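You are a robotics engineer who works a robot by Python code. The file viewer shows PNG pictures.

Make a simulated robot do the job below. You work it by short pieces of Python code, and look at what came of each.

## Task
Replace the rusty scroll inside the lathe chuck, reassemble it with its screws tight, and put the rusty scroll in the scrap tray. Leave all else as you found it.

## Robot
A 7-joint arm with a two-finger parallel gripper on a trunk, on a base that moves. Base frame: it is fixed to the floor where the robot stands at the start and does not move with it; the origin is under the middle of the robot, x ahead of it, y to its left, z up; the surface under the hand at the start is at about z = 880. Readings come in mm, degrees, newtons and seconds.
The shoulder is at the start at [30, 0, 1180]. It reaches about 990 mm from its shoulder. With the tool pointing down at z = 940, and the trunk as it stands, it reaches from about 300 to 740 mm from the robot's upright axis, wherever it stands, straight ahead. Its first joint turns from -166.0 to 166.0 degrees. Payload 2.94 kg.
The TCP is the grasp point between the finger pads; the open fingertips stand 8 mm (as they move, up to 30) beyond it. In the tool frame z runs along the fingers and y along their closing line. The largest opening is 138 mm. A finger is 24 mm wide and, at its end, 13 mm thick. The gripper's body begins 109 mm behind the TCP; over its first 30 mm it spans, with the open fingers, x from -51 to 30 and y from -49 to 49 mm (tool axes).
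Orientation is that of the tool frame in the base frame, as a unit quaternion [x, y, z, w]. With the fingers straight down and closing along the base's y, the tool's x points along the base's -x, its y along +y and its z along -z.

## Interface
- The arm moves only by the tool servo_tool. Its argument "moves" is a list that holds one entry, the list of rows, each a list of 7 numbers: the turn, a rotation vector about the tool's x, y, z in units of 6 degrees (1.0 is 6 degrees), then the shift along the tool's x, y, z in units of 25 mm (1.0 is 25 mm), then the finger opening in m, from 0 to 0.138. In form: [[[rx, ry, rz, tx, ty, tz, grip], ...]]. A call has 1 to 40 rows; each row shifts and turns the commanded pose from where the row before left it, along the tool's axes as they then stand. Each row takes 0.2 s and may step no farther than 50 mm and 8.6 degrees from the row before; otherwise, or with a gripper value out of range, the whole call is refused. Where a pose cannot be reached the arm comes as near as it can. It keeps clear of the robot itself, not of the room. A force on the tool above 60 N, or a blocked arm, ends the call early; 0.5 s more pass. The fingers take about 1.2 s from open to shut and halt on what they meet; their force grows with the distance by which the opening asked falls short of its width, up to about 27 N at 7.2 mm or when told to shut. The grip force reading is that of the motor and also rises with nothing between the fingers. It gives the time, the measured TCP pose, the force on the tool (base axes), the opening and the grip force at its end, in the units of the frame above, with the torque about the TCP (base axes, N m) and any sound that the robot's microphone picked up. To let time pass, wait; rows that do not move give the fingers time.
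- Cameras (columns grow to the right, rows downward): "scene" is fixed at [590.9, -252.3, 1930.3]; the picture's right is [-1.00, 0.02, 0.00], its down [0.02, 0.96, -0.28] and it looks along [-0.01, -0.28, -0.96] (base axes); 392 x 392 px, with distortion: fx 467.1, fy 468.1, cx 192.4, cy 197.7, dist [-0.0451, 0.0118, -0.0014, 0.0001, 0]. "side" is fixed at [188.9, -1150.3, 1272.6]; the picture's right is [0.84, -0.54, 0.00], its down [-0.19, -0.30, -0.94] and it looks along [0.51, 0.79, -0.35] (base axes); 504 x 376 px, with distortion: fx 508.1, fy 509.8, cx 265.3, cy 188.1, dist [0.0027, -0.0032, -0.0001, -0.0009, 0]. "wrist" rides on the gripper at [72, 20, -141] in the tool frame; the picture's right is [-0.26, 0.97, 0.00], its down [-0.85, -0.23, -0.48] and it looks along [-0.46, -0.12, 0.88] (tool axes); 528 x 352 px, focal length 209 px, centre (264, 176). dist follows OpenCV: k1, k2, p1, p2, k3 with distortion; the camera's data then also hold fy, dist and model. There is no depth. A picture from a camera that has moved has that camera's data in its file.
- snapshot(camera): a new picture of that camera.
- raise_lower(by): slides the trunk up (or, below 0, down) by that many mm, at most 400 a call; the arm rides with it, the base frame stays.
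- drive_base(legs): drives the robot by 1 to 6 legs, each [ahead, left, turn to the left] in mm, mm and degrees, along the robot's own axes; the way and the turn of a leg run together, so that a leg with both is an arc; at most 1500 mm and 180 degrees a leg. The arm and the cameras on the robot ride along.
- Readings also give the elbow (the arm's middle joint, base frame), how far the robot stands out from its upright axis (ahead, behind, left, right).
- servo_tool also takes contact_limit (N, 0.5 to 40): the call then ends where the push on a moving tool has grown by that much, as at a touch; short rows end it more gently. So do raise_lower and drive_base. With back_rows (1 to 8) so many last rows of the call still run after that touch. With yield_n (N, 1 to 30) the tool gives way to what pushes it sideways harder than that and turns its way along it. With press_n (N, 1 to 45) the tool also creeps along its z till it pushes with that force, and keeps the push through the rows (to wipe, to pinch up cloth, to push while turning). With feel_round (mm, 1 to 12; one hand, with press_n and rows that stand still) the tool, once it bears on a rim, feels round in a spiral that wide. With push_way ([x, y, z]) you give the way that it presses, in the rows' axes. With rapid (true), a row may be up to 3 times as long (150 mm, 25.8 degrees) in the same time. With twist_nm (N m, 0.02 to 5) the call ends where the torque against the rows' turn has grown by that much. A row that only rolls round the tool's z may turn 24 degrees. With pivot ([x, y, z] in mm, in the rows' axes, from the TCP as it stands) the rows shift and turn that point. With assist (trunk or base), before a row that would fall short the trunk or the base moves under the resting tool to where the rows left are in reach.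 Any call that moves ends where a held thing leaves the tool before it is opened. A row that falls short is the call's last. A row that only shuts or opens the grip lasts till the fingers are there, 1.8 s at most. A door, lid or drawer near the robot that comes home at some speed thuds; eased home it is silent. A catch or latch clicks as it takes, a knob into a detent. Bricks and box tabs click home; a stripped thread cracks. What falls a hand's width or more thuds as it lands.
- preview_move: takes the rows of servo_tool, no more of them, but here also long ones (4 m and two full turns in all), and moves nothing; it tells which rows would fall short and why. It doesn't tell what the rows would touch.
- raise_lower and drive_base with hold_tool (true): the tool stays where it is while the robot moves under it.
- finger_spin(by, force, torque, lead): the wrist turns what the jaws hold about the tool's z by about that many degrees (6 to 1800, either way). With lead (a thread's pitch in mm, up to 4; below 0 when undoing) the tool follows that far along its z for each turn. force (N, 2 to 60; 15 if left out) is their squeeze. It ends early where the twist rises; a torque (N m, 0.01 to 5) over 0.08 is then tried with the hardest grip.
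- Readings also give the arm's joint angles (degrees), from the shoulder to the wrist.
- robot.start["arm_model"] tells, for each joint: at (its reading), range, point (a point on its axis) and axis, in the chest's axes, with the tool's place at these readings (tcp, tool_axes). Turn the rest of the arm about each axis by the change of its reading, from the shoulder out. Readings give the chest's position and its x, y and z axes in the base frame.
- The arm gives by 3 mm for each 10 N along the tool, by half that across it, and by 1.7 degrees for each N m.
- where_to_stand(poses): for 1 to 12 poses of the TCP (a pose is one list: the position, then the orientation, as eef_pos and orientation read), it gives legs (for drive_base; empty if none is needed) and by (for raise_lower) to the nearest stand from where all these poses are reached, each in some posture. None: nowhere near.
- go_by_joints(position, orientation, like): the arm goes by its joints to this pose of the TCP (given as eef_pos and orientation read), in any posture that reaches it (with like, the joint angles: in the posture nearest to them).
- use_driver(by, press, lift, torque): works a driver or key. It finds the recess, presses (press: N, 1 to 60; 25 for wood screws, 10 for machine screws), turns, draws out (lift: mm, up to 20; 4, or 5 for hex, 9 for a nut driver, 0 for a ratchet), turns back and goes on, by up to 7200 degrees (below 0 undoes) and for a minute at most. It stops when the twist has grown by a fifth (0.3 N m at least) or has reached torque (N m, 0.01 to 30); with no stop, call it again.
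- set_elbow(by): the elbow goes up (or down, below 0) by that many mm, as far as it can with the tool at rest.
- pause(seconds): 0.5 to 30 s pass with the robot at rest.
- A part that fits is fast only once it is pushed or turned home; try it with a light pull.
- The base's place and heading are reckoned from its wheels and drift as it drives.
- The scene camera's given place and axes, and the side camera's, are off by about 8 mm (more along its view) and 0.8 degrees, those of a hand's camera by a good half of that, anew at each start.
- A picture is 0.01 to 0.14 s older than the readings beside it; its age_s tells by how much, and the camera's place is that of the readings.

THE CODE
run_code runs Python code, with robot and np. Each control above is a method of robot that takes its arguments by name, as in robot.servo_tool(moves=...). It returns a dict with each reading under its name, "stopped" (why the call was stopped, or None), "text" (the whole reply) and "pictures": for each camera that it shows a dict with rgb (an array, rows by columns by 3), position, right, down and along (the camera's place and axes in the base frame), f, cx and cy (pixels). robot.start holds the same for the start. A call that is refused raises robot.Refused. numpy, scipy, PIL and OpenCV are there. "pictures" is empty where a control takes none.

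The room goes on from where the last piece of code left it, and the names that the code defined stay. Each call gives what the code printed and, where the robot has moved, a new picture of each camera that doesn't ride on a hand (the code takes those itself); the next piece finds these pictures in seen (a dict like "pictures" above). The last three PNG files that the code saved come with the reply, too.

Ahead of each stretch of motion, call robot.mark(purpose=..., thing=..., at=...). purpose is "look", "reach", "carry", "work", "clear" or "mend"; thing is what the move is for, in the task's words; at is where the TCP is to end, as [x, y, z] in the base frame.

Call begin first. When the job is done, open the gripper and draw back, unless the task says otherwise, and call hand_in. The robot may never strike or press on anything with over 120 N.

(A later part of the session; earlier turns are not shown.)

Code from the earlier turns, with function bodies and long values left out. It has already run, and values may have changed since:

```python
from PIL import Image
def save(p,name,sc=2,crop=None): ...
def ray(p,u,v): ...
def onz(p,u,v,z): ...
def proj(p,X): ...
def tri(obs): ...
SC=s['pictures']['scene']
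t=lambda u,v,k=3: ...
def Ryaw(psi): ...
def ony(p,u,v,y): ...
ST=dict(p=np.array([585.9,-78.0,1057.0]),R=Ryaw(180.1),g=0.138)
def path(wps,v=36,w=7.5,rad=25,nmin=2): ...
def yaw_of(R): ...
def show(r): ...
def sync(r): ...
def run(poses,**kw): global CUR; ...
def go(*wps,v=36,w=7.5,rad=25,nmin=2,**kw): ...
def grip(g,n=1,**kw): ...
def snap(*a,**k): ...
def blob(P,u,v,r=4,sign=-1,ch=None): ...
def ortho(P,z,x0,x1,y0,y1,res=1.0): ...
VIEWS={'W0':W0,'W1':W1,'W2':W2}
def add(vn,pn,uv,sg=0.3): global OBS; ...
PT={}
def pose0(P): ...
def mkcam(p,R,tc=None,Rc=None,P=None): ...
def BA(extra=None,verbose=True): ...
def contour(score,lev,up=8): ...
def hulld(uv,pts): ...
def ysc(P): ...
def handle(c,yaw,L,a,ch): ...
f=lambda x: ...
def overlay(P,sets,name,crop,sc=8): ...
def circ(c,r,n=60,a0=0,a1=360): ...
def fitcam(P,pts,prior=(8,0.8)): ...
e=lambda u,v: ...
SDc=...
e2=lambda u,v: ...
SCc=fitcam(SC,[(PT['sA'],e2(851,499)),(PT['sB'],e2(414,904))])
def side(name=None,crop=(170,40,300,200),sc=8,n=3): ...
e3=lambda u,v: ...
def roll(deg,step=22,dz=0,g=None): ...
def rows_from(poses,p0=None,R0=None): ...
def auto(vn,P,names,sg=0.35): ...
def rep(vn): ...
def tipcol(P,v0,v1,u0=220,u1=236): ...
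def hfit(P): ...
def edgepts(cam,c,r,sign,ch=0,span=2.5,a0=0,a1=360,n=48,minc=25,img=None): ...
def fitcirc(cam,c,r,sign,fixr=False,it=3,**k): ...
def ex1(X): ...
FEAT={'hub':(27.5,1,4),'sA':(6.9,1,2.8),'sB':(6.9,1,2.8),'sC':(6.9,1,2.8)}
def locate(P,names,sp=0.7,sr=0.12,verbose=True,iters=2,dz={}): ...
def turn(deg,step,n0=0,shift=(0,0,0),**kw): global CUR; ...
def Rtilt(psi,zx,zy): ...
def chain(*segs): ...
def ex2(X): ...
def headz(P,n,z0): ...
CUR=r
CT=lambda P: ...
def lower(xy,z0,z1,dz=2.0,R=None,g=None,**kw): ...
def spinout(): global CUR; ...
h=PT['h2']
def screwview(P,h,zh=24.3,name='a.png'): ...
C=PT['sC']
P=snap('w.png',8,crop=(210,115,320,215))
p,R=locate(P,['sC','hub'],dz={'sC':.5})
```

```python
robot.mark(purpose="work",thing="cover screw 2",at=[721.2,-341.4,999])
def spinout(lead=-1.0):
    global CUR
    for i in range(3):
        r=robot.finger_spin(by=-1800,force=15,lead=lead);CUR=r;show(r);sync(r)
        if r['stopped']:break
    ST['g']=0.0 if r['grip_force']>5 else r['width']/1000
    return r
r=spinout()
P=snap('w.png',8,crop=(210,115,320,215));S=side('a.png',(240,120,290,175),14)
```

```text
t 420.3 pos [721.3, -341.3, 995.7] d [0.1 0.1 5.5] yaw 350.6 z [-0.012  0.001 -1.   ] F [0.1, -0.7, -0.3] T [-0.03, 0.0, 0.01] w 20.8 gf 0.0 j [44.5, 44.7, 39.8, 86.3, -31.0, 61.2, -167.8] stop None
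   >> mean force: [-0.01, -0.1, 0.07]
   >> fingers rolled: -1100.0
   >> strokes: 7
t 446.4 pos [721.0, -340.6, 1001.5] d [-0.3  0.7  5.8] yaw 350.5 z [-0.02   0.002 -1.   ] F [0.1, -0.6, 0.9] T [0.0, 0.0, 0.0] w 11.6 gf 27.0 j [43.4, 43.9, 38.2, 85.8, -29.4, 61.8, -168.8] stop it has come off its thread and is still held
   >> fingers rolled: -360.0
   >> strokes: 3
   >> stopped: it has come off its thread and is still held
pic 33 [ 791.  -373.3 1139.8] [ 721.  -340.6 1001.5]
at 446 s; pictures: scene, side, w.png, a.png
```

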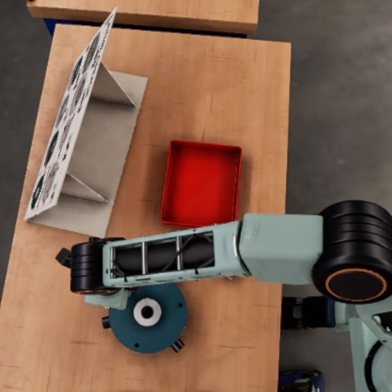

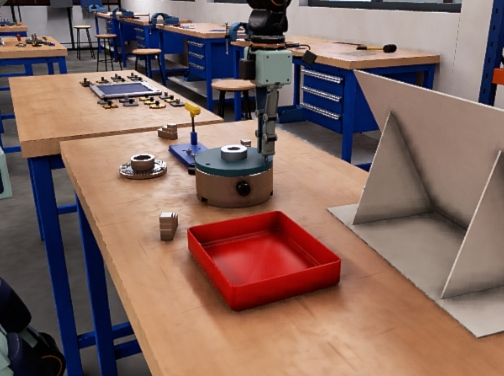

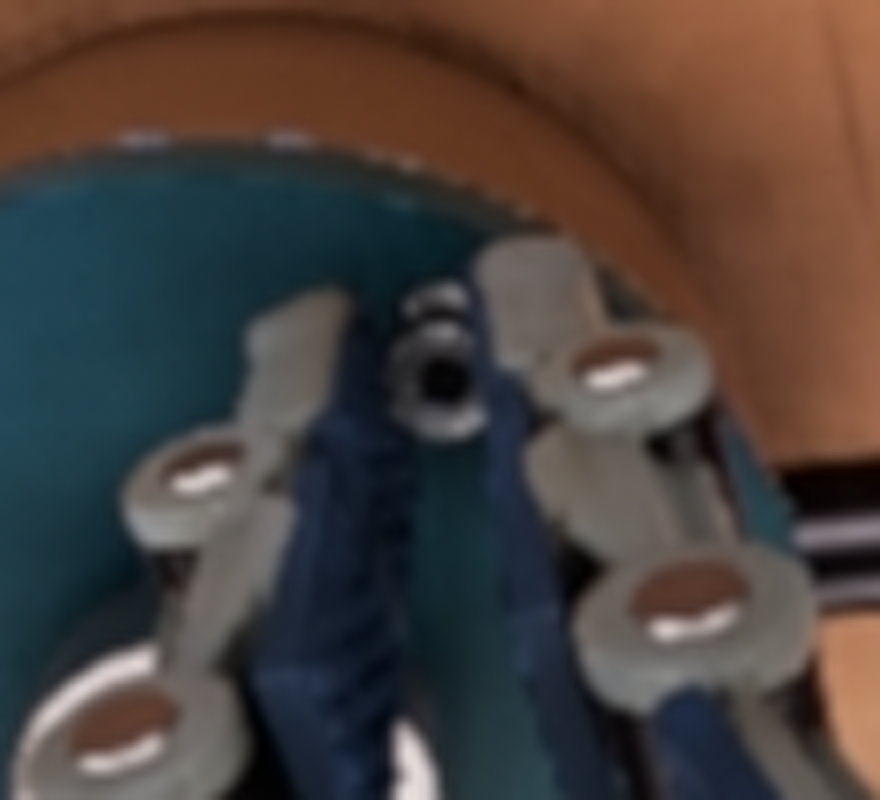

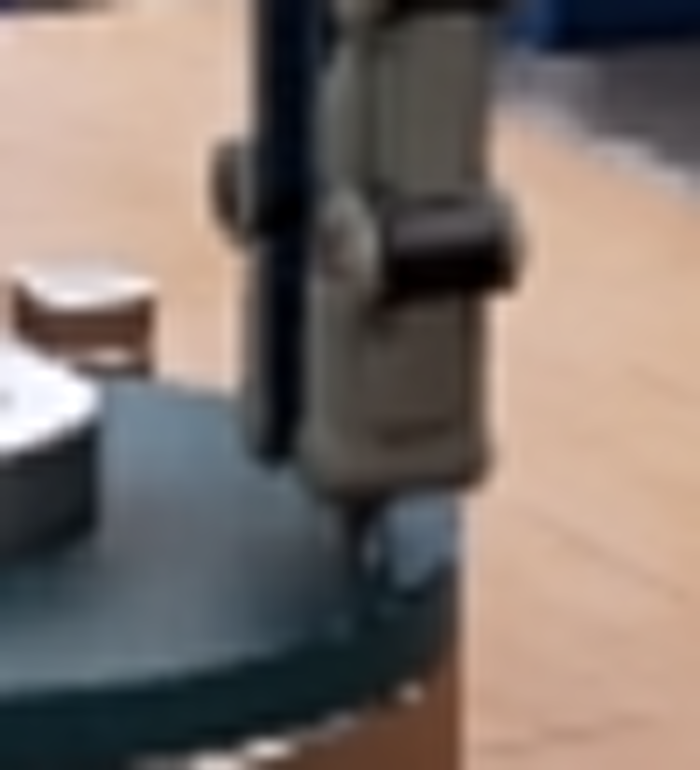

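```python
p,R=pose0(P)
ST['p'],ST['R'],ST['g']=p,R,0.0
h=PT['h3']
robot.mark(purpose="carry",thing="cover screw 2",at=[*h[:2].round(1),936])
r=go(([*p[:2],1048],None,None),([690,-40,1040],350,None),([*h[:2],1000],350,None),([*h[:2],958],350,None),v=26,w=8,rad=12)
P=snap('b.png',3);p,R=locate(P,['p1','p2','b1']);print('hole in tool',R.T@(h-p))
screwview(P,h,26)
```

```text
t 450.6 pos [690.2, -1.5, 958.4] d [-2.1  0.7  0.4] yaw 350.5 z [-0.004  0.004 -1.   ] F [0.4, 0.7, -0.8] T [0.02, 0.04, 0.0] w 11.6 gf 27.1 j [9.3, 42.9, 38.3, 96.4, -31.9, 52.1, -128.7] stop None
   >> joints allow a turn about the tool's z of: [360.0, -60.0]
pic 34 [ 760.2  -34.3 1099.9] [690.2  -1.5 958.4]
loc [691.1  -2.6 958.6] yaw 350.5 z [-0.0018  0.004  -1.    ] corr [-0.1  -0.83 -0.23  0.02 -0.02  0.04] res [('p1', [0.4, 0.0]), ('p2', [0.2, 0.3]), ('b1', [-0.6, -0.5])]
hole in tool [ 1.2822549  -0.35970788 63.66195437]
at 451 s; pictures: scene, side, b.png, a.png
```

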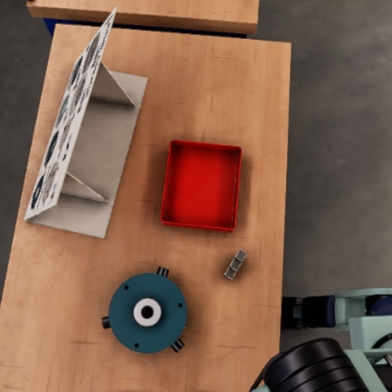

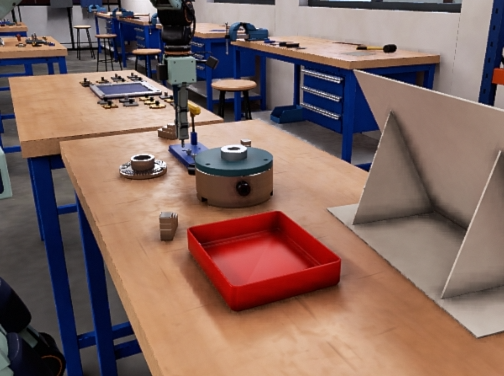

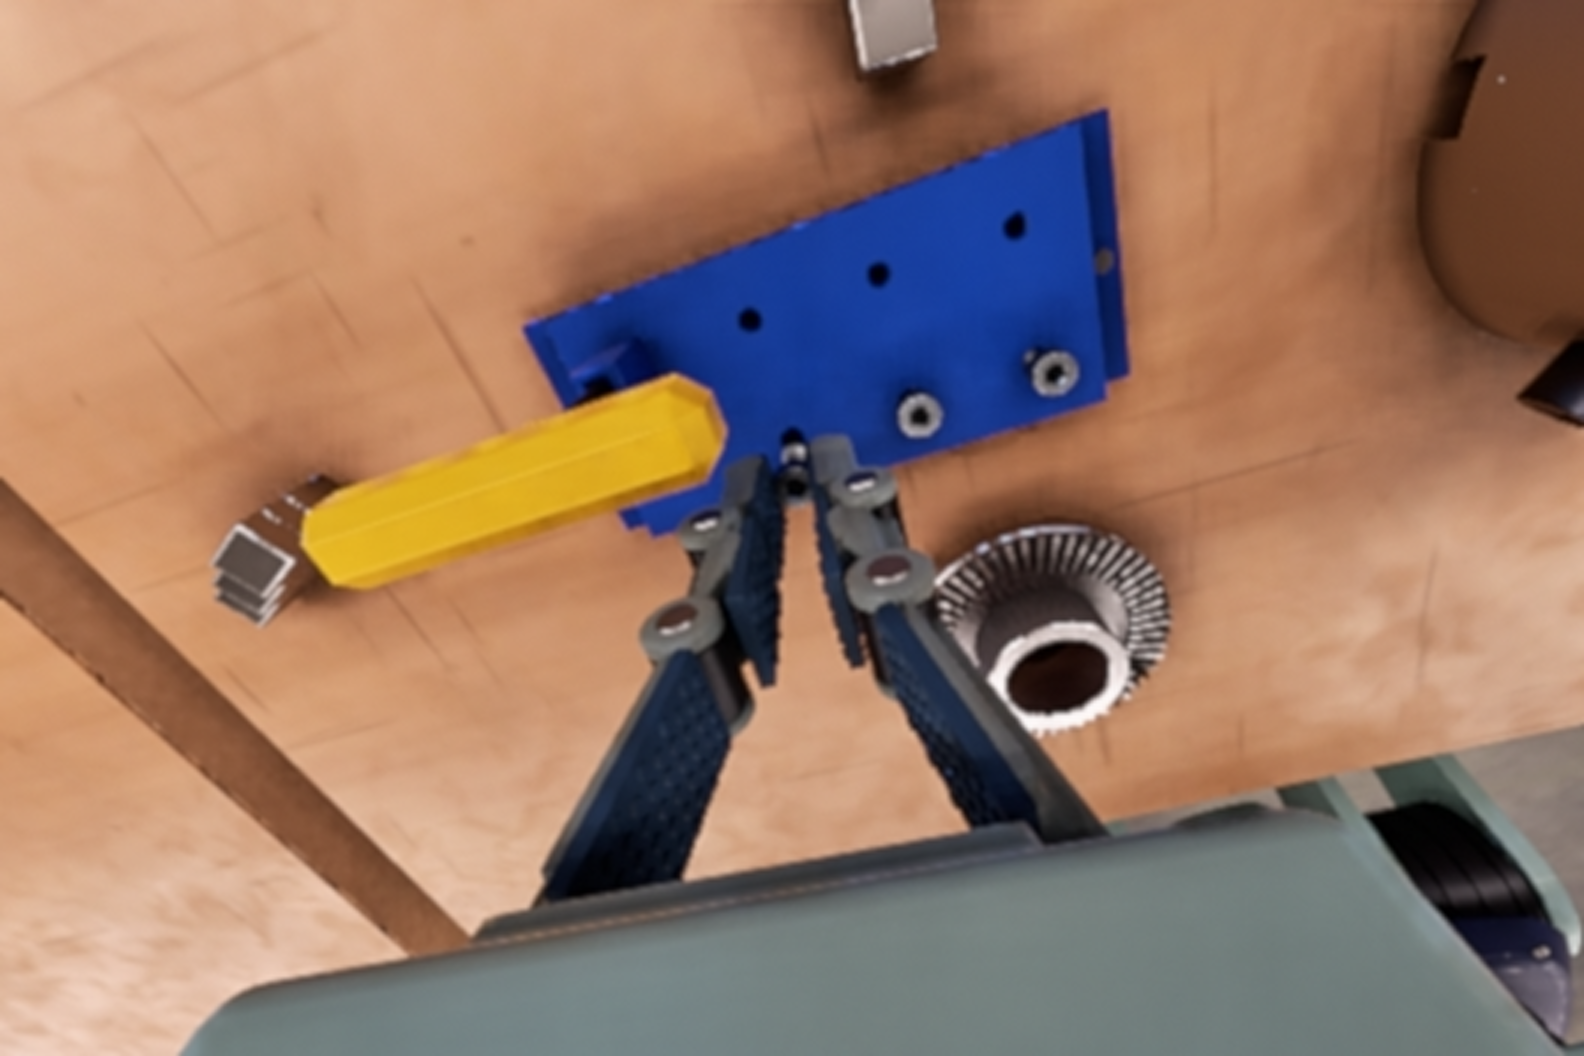

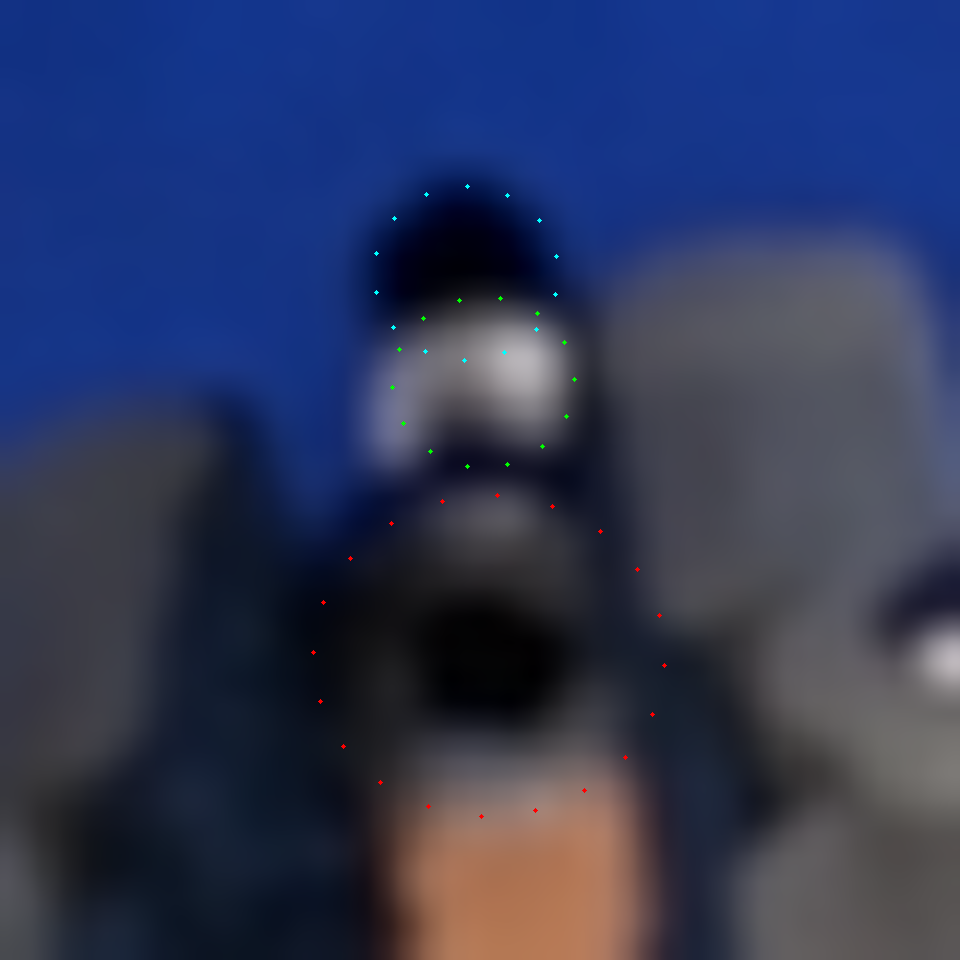

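```python
ST['p']=ST['p']+0.55*(p-ST['p'])
r=lower(h[:2],955,930,dz=2.5,contact_limit=3.5)
P=snap('b.png',3);p,R=locate(P,['p1','p2','p3']);print('hole in tool',R.T@(h-p))
# free bench area map for the cover and pinions
M=[ortho(Q['cam'],879,380,1050,-700,340,1.0) for Q in (VIEWS['W5'],VIEWS['W1'])]
Image.fromarray(np.hstack(M)).save('a.png')
```

```text
t 453.4 pos [690.6, -0.9, 934.7] d [-1.7  1.3  4.7] yaw 350.5 z [-0.002  0.004 -1.   ] F [1.0, 0.3, 1.0] T [0.0, -0.02, -0.02] w 11.6 gf 26.8 j [8.2, 45.2, 36.8, 96.7, -33.5, 49.6, -127.6] stop stopped in row 11: the force on the tool changed by as much as was asked; the commanded pose now lies on the row's line, as far along as the tool got
   >> joints allow a turn about the tool's z of: [360.0, -60.0]
   >> stopped in row 11: the force on the tool changed by as much as was asked; the commanded pose now lies on the row's line, as far along as the tool got
pic 35 [ 761.2  -33.6 1077. ] [ 6.906e+02 -9.000e-01  9.347e+02]
loc [691.8  -2.1 935.4] yaw 350.5 z [-9.0e-04  3.6e-03 -1.0e+00] corr [-0.17 -0.89 -0.08 -0.01  0.01 -0.02] res [('p1', [0.0, 0.0]), ('p2', [-0.0, -0.0]), ('p3', [0.1, -0.0])]
hole in tool [ 0.58137552  0.22616122 40.46995781]
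at 453 s; pictures: scene, side, b.png, a.png
```

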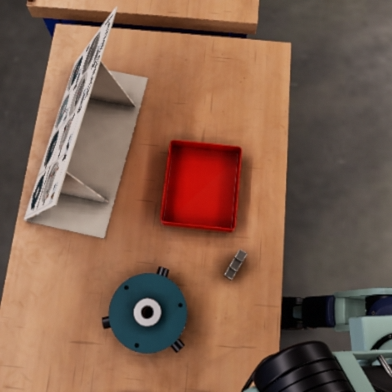

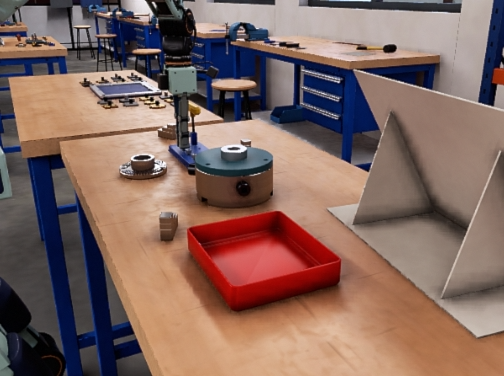

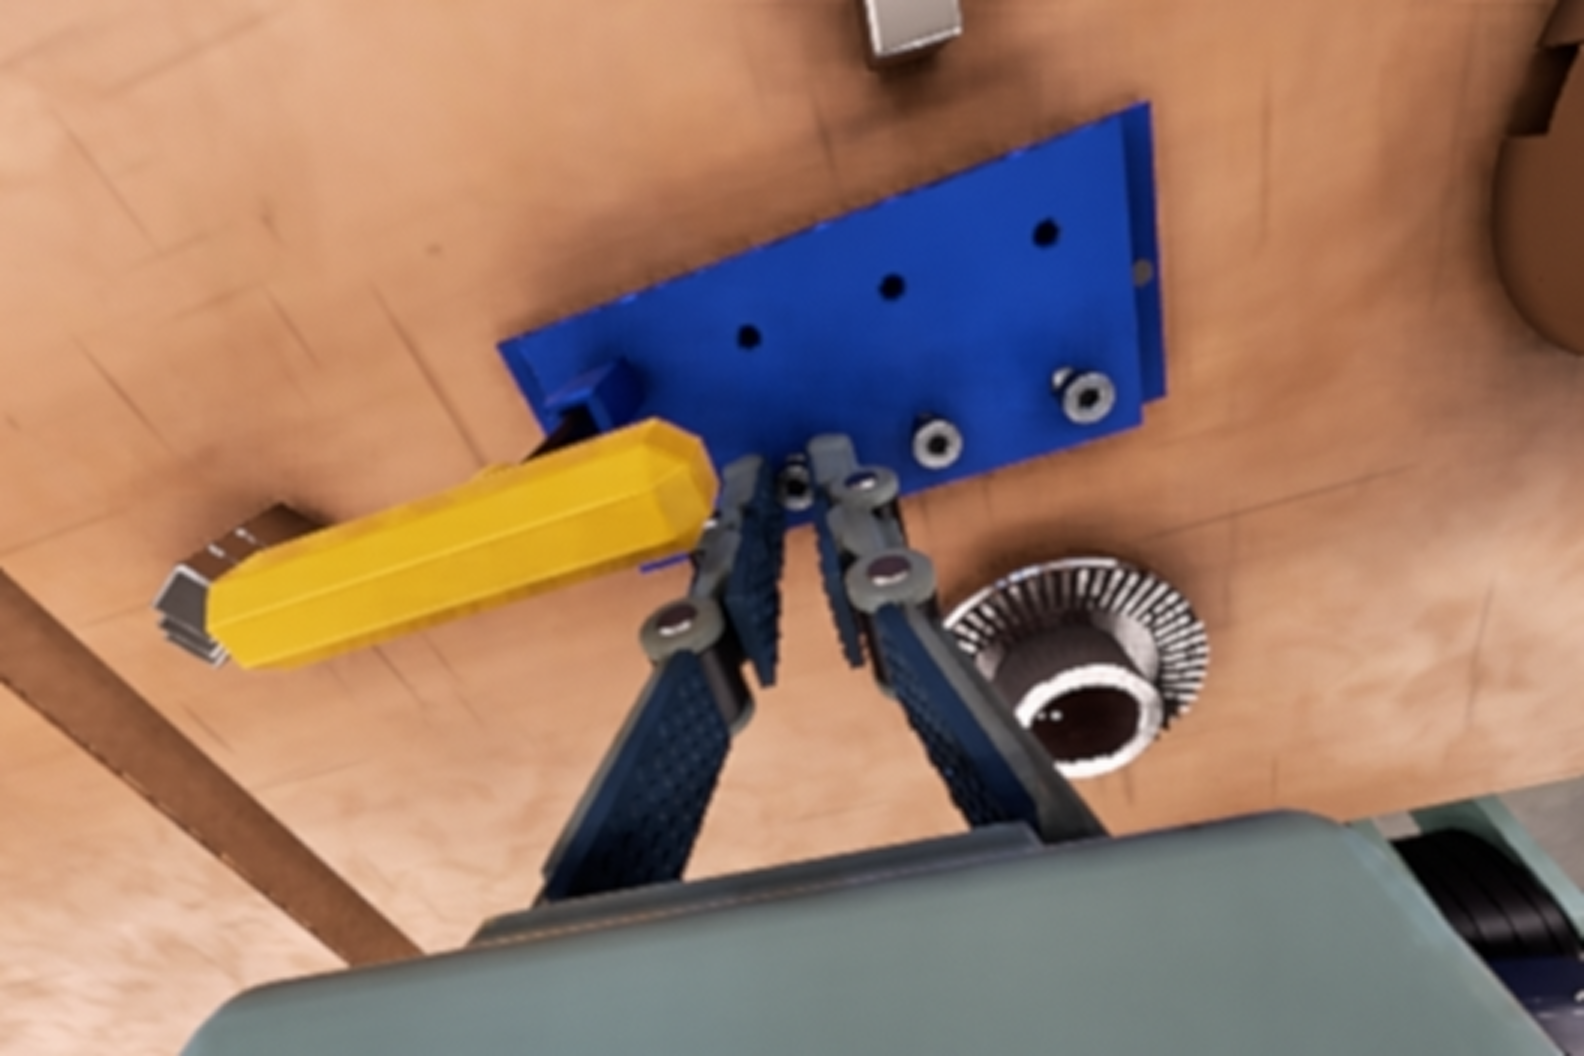

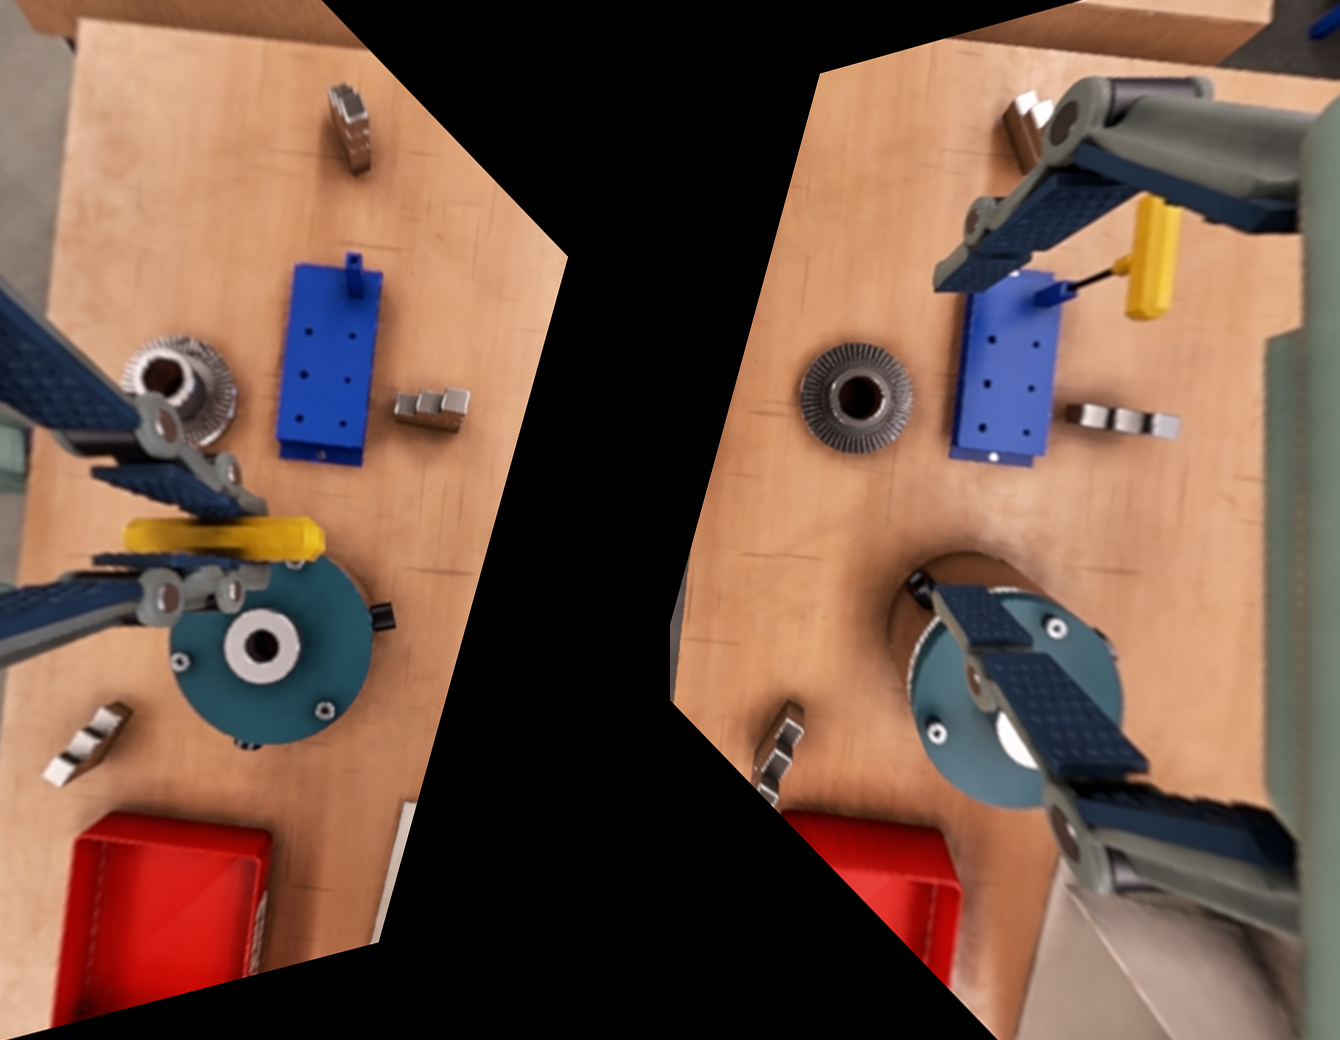

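```python
robot.mark(purpose="clear",thing="cover screw 2",at=[692,-2,1020])
ST['p'],ST['R']=np.array([692.0,-2.1,935.2]),Ryaw(350.3)
r=grip(22)
H=PT['hub']
robot.mark(purpose="reach",thing="chuck cover",at=[676.6,-290.8,991])
r=go(([690,-4,1000],None,None),([680,-70,1040],320,30),([*H[:2],1040],192,70),([*H[:2],1012],180,70),v=30,w=8,rad=18)
P=snap('w.png',3)
FEAT['bore']=(12.3,-1,3);PT['bore']=PT['hub']
p,R=locate(P,['hub','p1','p2']);print(R.T@(H-p))
```

```text
t 454.0 pos [690.5, -1.3, 934.5] d [-1.5  0.8 -0.7] yaw 350.4 z [-0.002 -0.006 -1.   ] F [-1.0, -0.5, 0.4] T [-0.01, 0.0, -0.01] w 21.4 gf 0.1 j [7.8, 45.2, 36.5, 96.5, -33.8, 50.0, -127.2] stop None
   >> mean force: [-0.15, 0.02, 0.46]
   >> joints allow a turn about the tool's z of: [360.0, -60.0]
t 459.7 pos [674.9, -290.4, 1012.1] d [-1.7  0.4  0.1] yaw 180.0 z [ 0.     0.002 -1.   ] F [0.1, 0.2, -0.1] T [0.0, 0.04, 0.02] w 69.9 gf 0.1 j [16.3, 28.6, 2.1, 100.3, -1.2, 51.1, -13.6] stop None
   >> joints allow a turn about the tool's z of: [230.0, -200.0]
pic 36 [ 603.7 -270.6 1152.6] [ 674.9 -290.4 1012.1]
loc [ 675.9 -290.3 1011.5] yaw 180.0 z [-1.1e-03 -2.0e-04 -1.0e+00] corr [ 0.7   0.05 -0.3  -0.1   0.01  0.01] res [('hub', [0.1, 0.1]), ('p1', [-0.1, -0.1]), ('p2', [-0.1, 0.0])]
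[-0.69821466 -0.41885173 37.18058836]
at 460 s; pictures: scene, side, w.png
```

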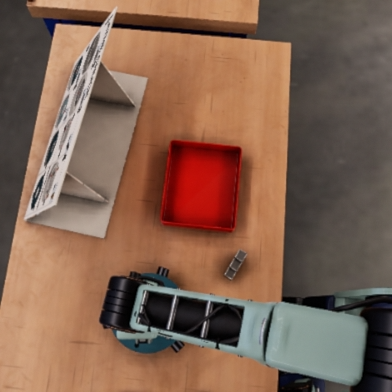

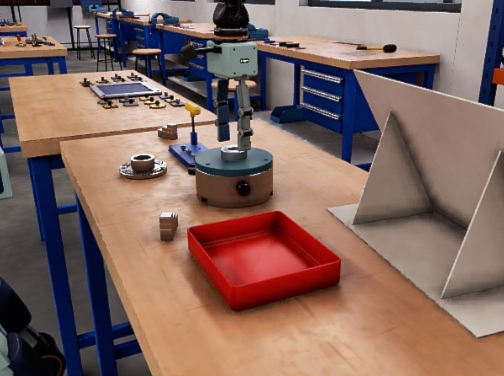

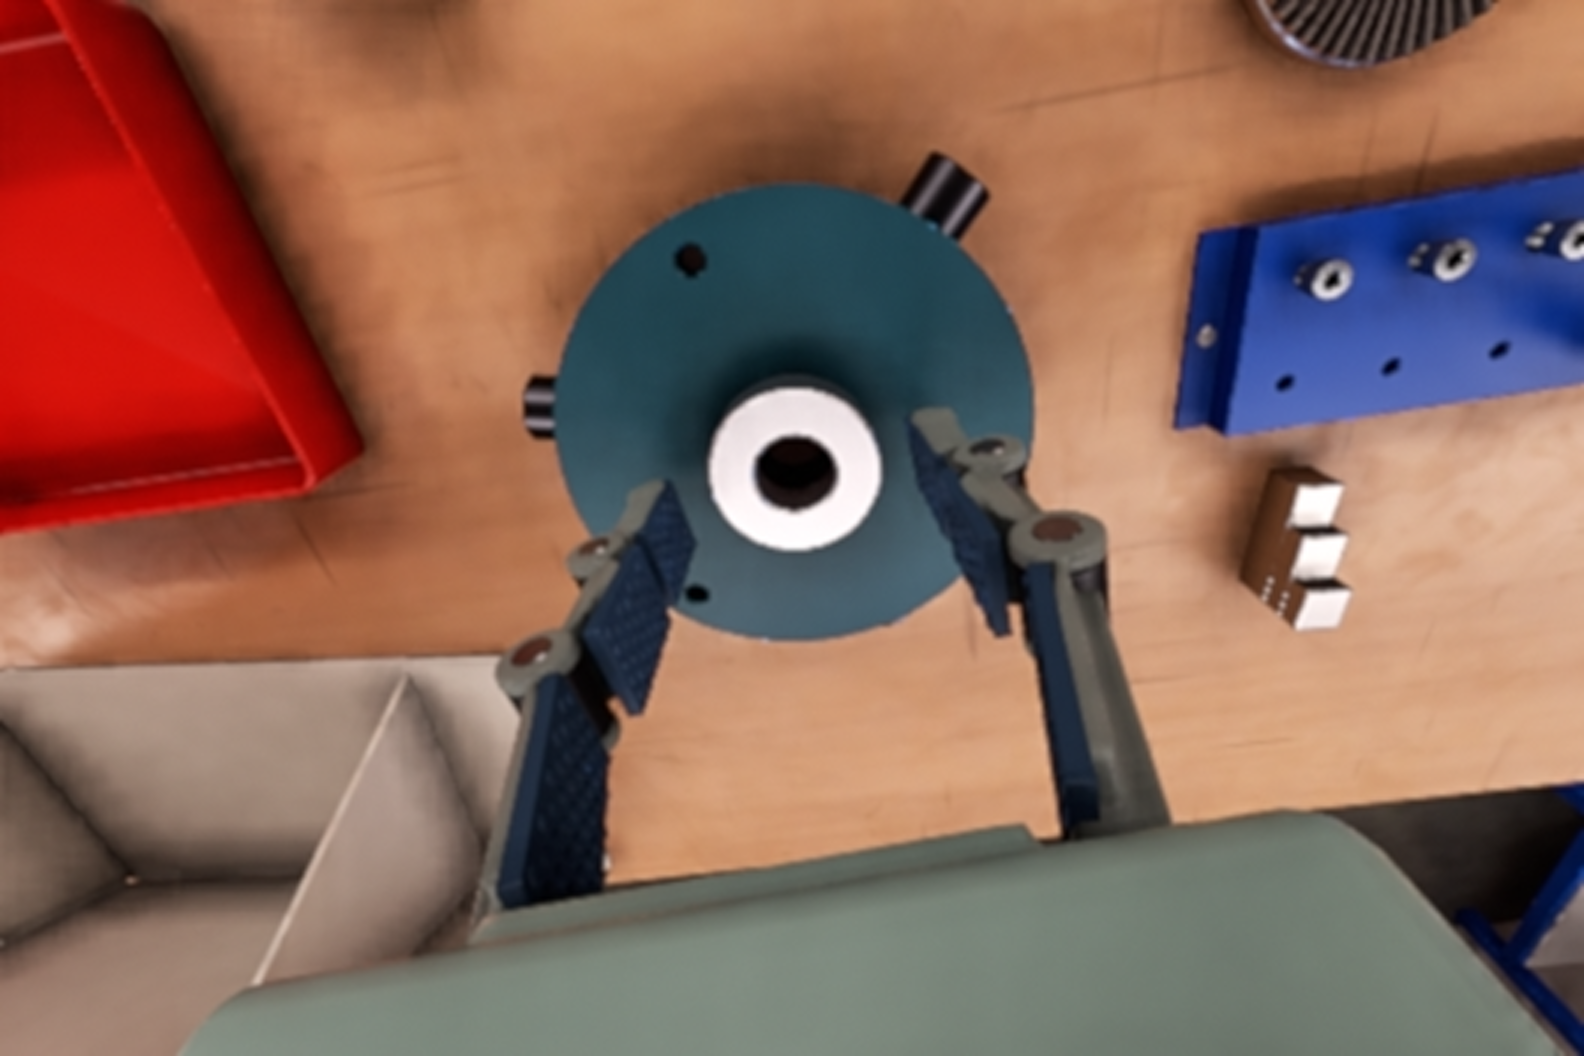

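```python
Wcov0=P
ST['p']=ST['p']+0.6*(p-ST['p'])
r=go(([*H[:2],990.5],180,63),v=8)
r=grip(0)
Wcov1=snap();p,R=locate(Wcov1,['hub','p1','p2','p3']);COV=(p.copy(),R.copy(),ST['p'].copy())
robot.mark(purpose="carry",thing="chuck cover",at=[555,125,925])
r=go(([*H[:2],1030],None,None),v=7,contact_limit=30)
P=snap('w.png',3);S=side('a.png',(185,105,285,215),9)
```

```text
t 461.1 pos [675.8, -291.4, 992.8] d [-0.8 -0.6  2.3] yaw 180.0 z [ 0.  0. -1.] F [-0.4, 0.1, -0.7] T [-0.01, -0.02, 0.0] w 63.0 gf 0.1 j [16.3, 30.5, 2.1, 101.1, -1.3, 48.4, -13.6] stop None
   >> joints allow a turn about the tool's z of: [230.0, -200.0]
t 462.2 pos [675.9, -291.1, 992.8] d [-0.7 -0.3  2.3] yaw 180.0 z [ 0.     0.002 -1.   ] F [0.2, 0.4, -0.5] T [-0.31, -0.06, 0.0] w 52.7 gf 27.1 j [16.3, 30.5, 2.1, 101.1, -1.3, 48.4, -13.6] stop None
   >> mean force: [0.0, 0.0, 0.29]
   >> joints allow a turn about the tool's z of: [230.0, -200.0]
pic 37 [ 605.  -271.6 1132.5] [ 675.9 -291.1  992.8]
loc [ 676.5 -290.6  991.1] yaw 180.0 z [-6.e-04 -7.e-04 -1.e+00] corr [ 0.02  0.62 -1.04 -0.13  0.02  0.  ] res [('hub', [0.2, -0.0]), ('p1', [0.0, -0.1]), ('p2', [-0.2, 0.1]), ('p3', [0.0, -0.1])]
t 464.4 pos [677.2, -290.6, 1030.1] d [0.6 0.2 0.1] yaw 180.0 z [ 0.     0.002 -1.   ] F [0.4, -0.5, -8.0] T [-0.02, -0.03, 0.0] w 52.7 gf 26.8 j [16.4, 27.2, 2.1, 99.1, -1.1, 53.7, -13.7] stop None
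   >> joints allow a turn about the tool's z of: [230.0, -200.0]
pic 38 [ 606.  -271.8 1170.1] [ 677.2 -290.6 1030.1]
at 464 s; pictures: scene, side, w.png, a.png
```

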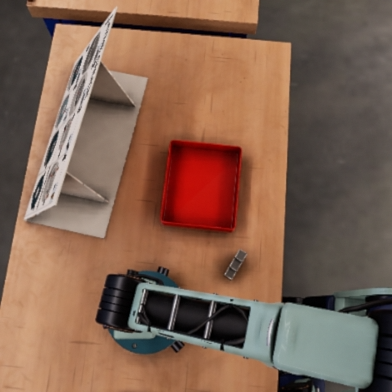

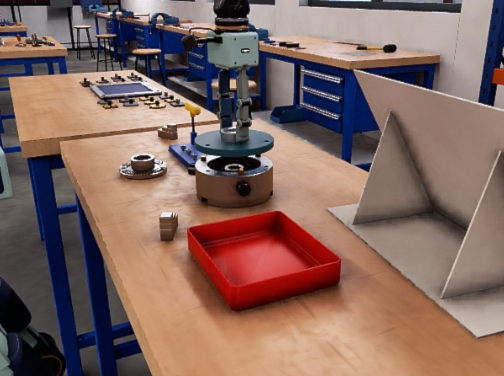

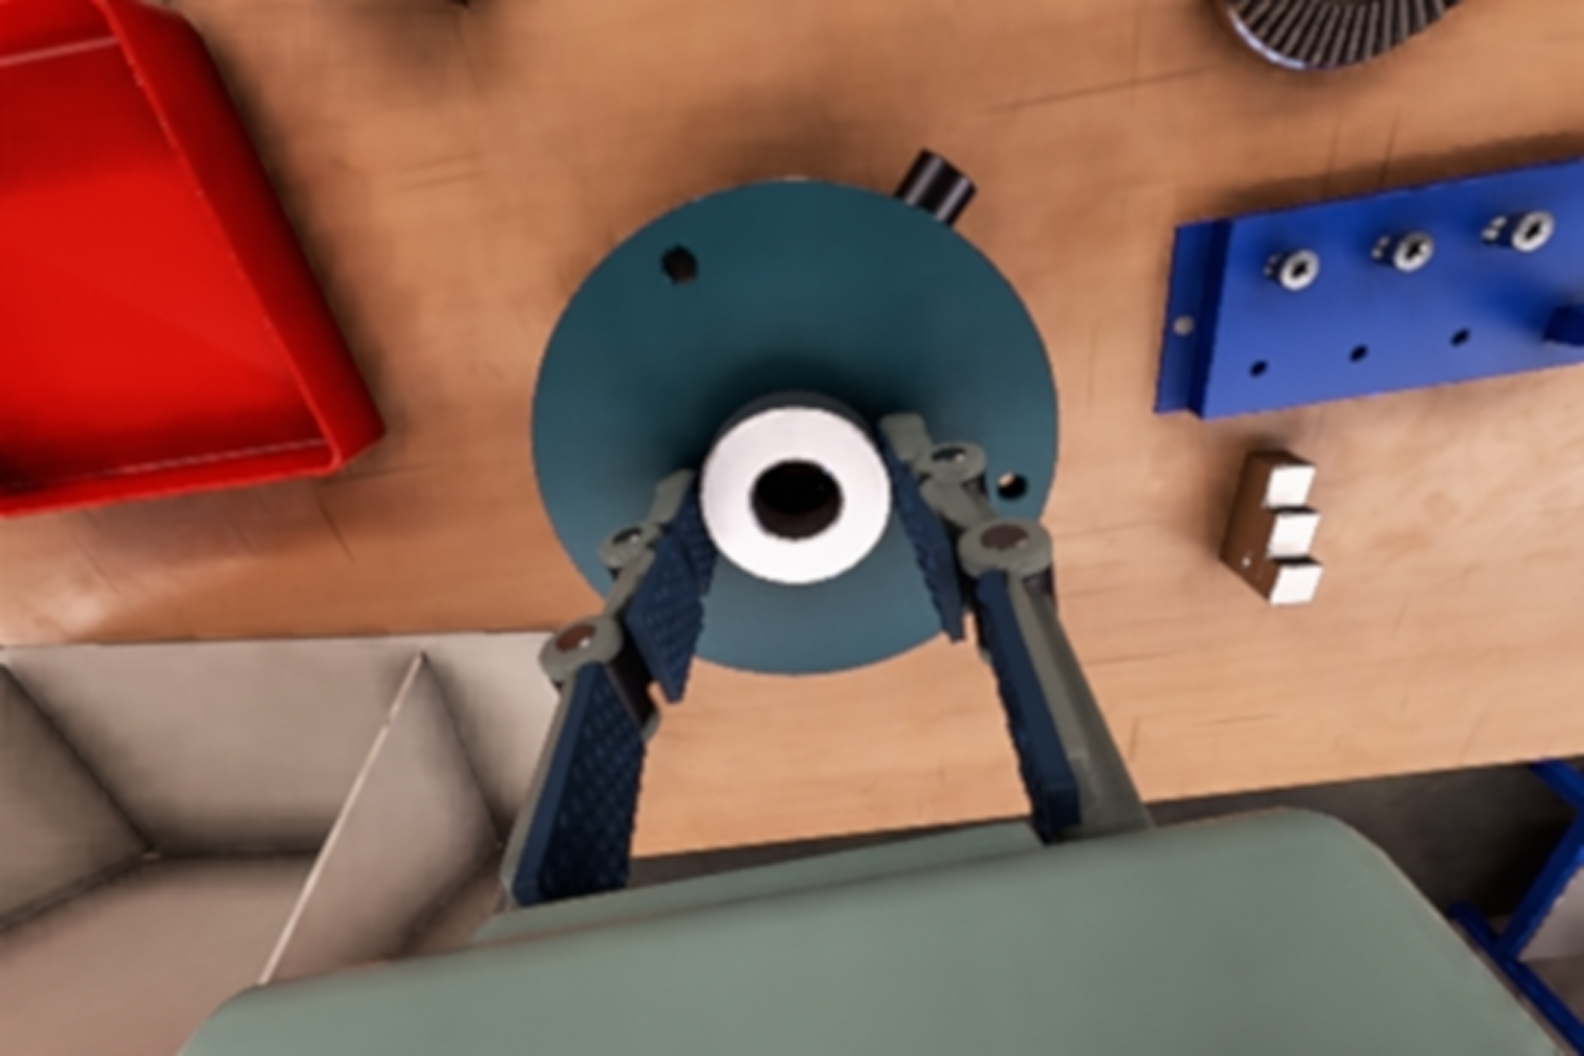

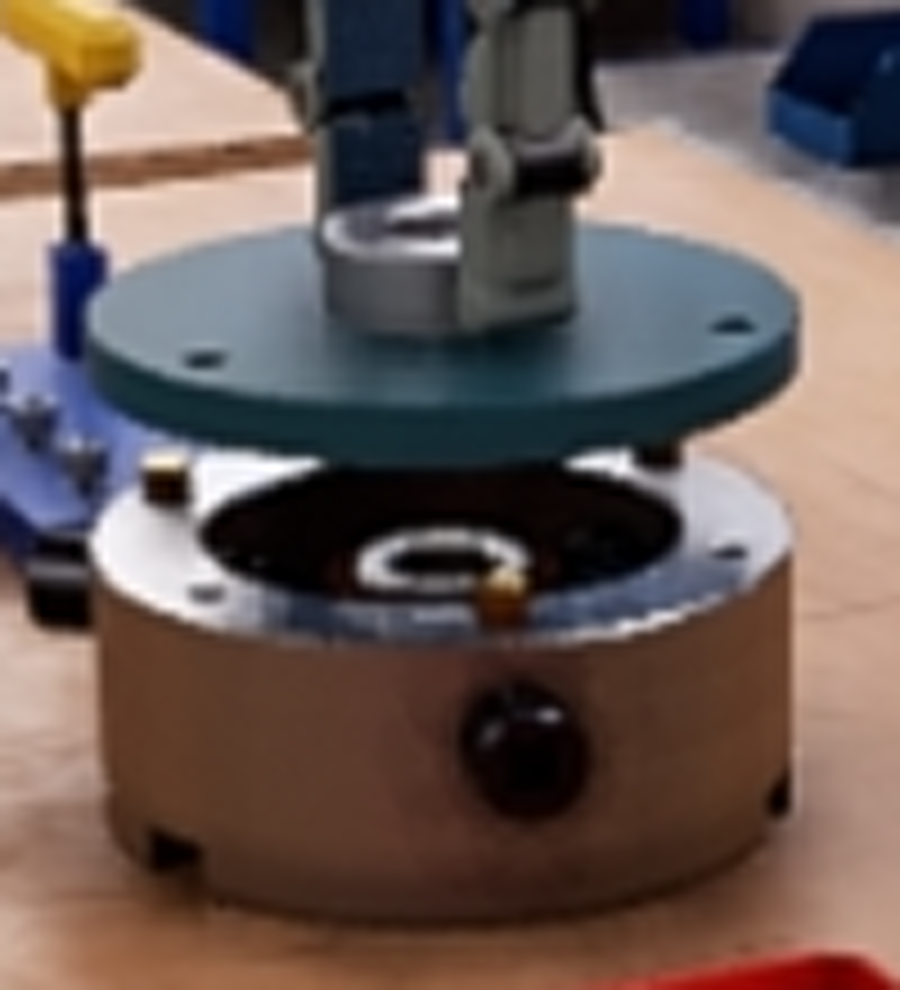

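```python
r=go(([590,-110,1030],None,None),([555,125,1000],None,None),([555,125,938],None,None),v=26,rad=30)
r=lower((555,125),936,915,dz=2.5,contact_limit=6)
P=snap('w.png',3);S=side('a.png',(185,125,285,215),10)
```

```text
t 469.0 pos [553.3, 124.6, 937.7] d [-1.7 -0.4 -0.3] yaw 180.0 z [ 0.  0. -1.] F [0.8, -0.3, -8.7] T [0.0, -0.02, 0.0] w 52.7 gf 26.7 j [-29.6, 32.2, 11.4, 110.4, -9.7, 38.3, 47.0] stop None
   >> joints allow a turn about the tool's z of: [180.0, -260.0]
t 471.1 pos [554.0, 124.4, 925.3] d [-1.  -0.6 10.3] yaw 180.0 z [ 0.  0. -1.] F [0.1, -0.2, -8.5] T [0.0, -0.03, -0.01] w 52.7 gf 26.9 j [-30.0, 33.7, 11.0, 110.4, -10.1, 36.7, 47.4] stop stopped in row 8: the force on the tool changed by as much as was asked; the commanded pose now lies on the row's line, as far along as the tool got
   >> joints allow a turn about the tool's z of: [180.0, -260.0]
   >> stopped in row 8: the force on the tool changed by as much as was asked; the commanded pose now lies on the row's line, as far along as the tool got
pic 39 [ 482.5  143.1 1067.1] [554.  124.4 925.3]
at 471 s; pictures: scene, side, w.png, a.png
```

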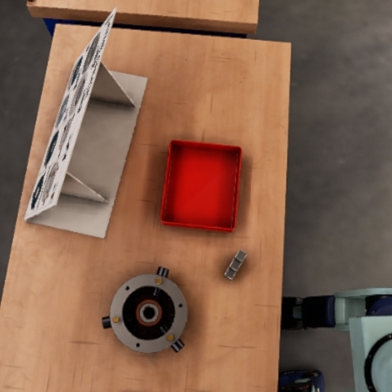

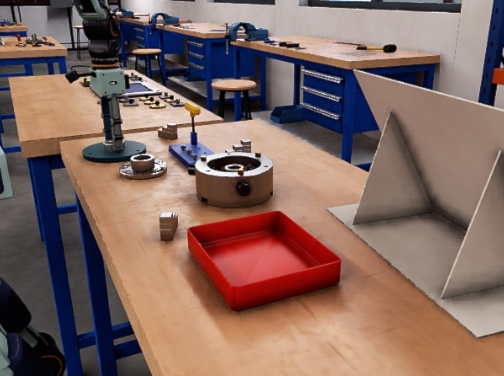

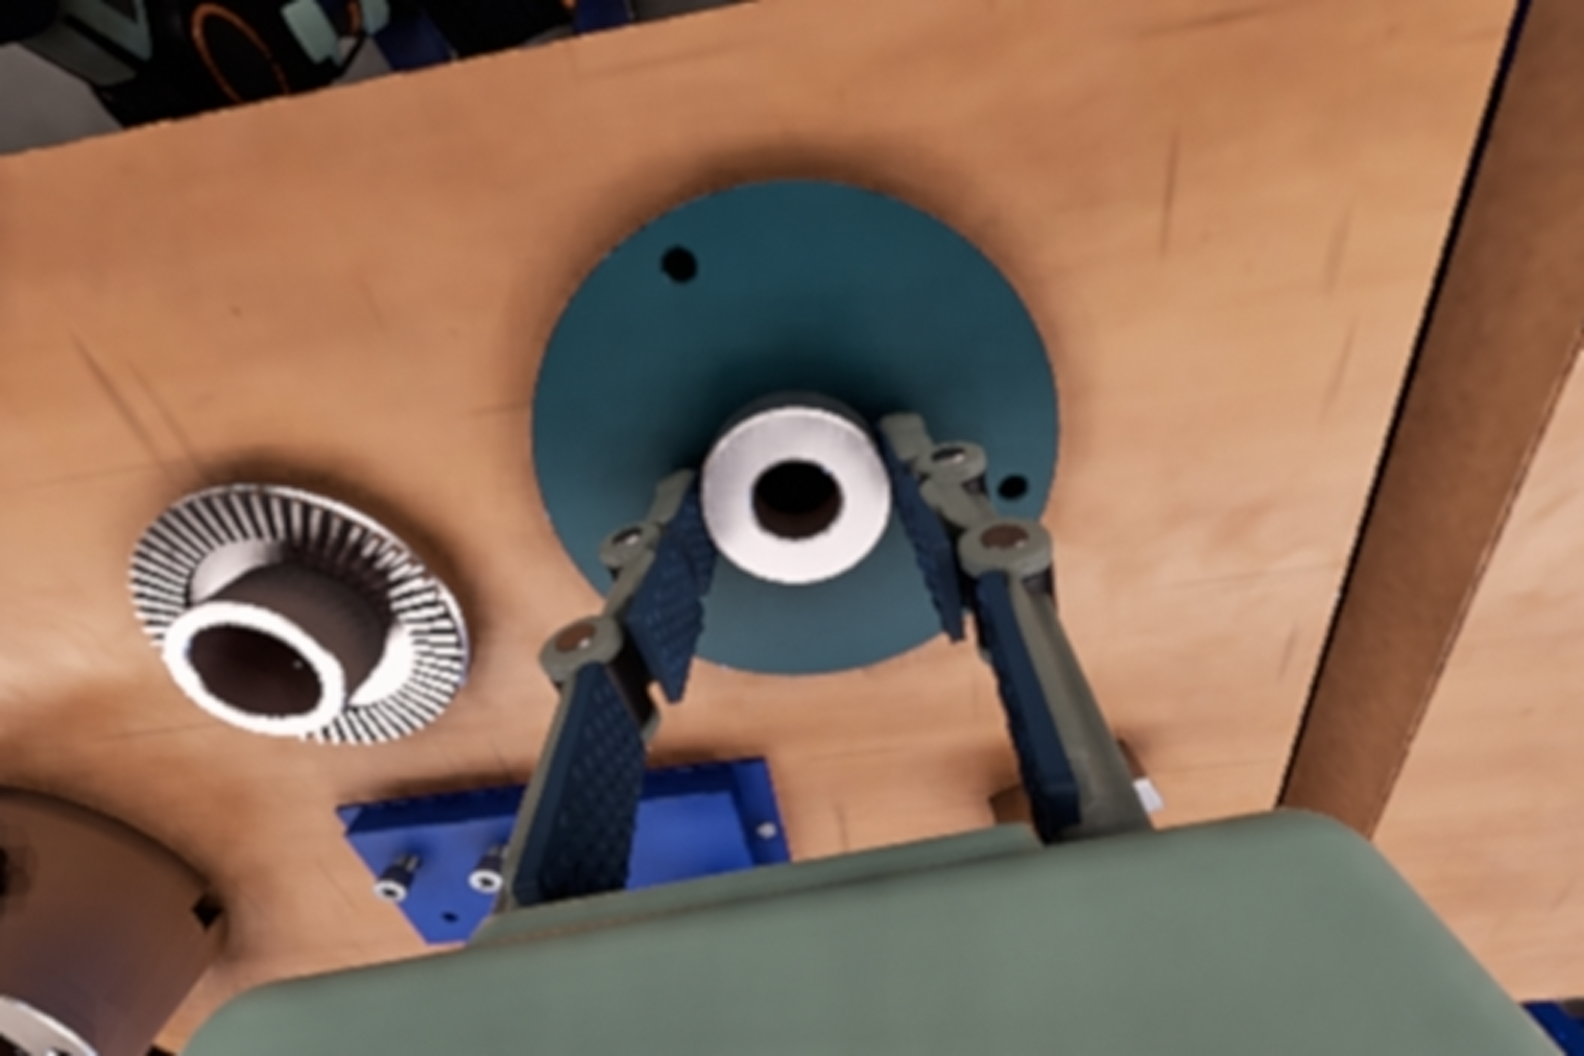

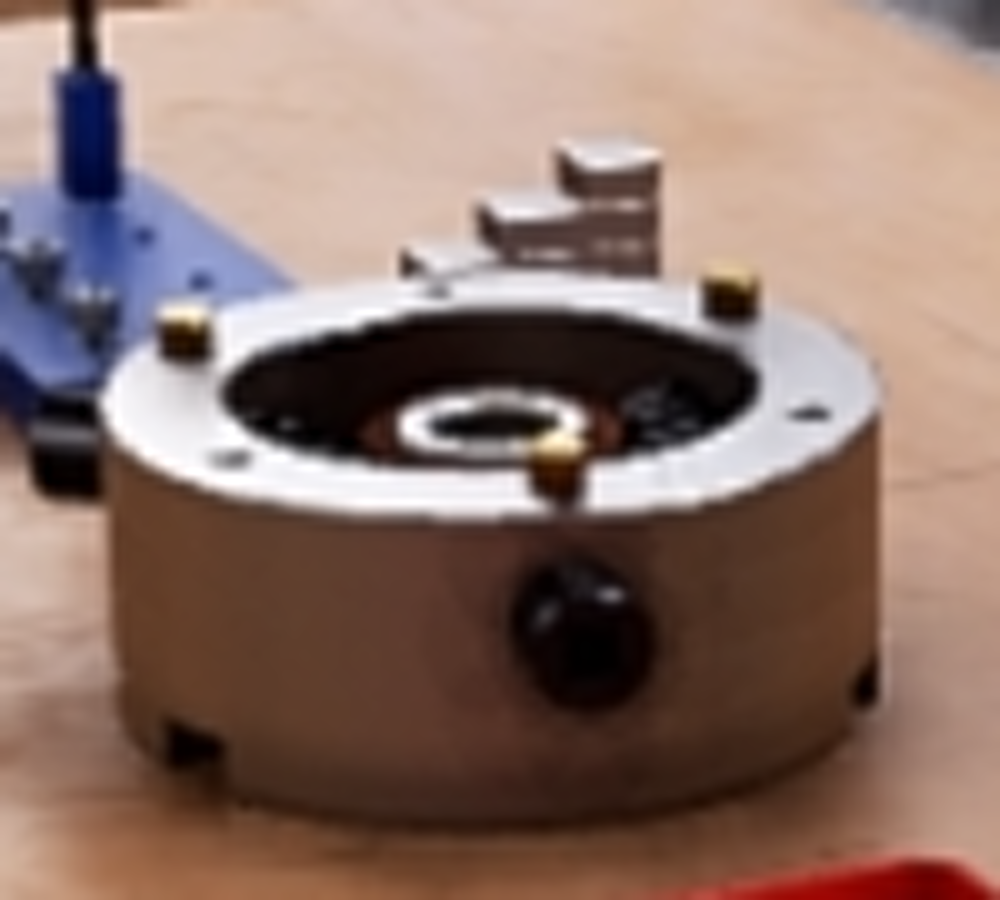

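```python
Wcov2=P
def scene(name=None,crop=(95,255,205,365),sc=10,n=4):
    sd=[robot.snapshot(camera='scene')['pictures']['scene'] for _ in range(n)];Q=dict(SCc);Q['rgb']=np.mean([x['rgb'] for x in sd],0).astype(np.uint8)
    if name:save(Q,name,sc,crop)
    return Q
SCc=fitcam(SC,[(PT['sA'],e2(851,499)),(PT['sB'],e2(414,904)),(PT['sC'],e2(307,324)),(PT['hub'],e2(524,573))])
Q=scene('a.png');SCopen=Q
g=(255*(Q['rgb']/255.)**0.6).astype(np.uint8);save(g,'b.png',10,(95,255,205,365))
```

```text
[-0.85  0.1   0.92  0.06  0.25 -0.08] [[0.1, 0.1], [0.1, 0.1], [0.1, -0.0], [-0.3, -0.2]]
at 471 s; pictures: a.png, b.png
```

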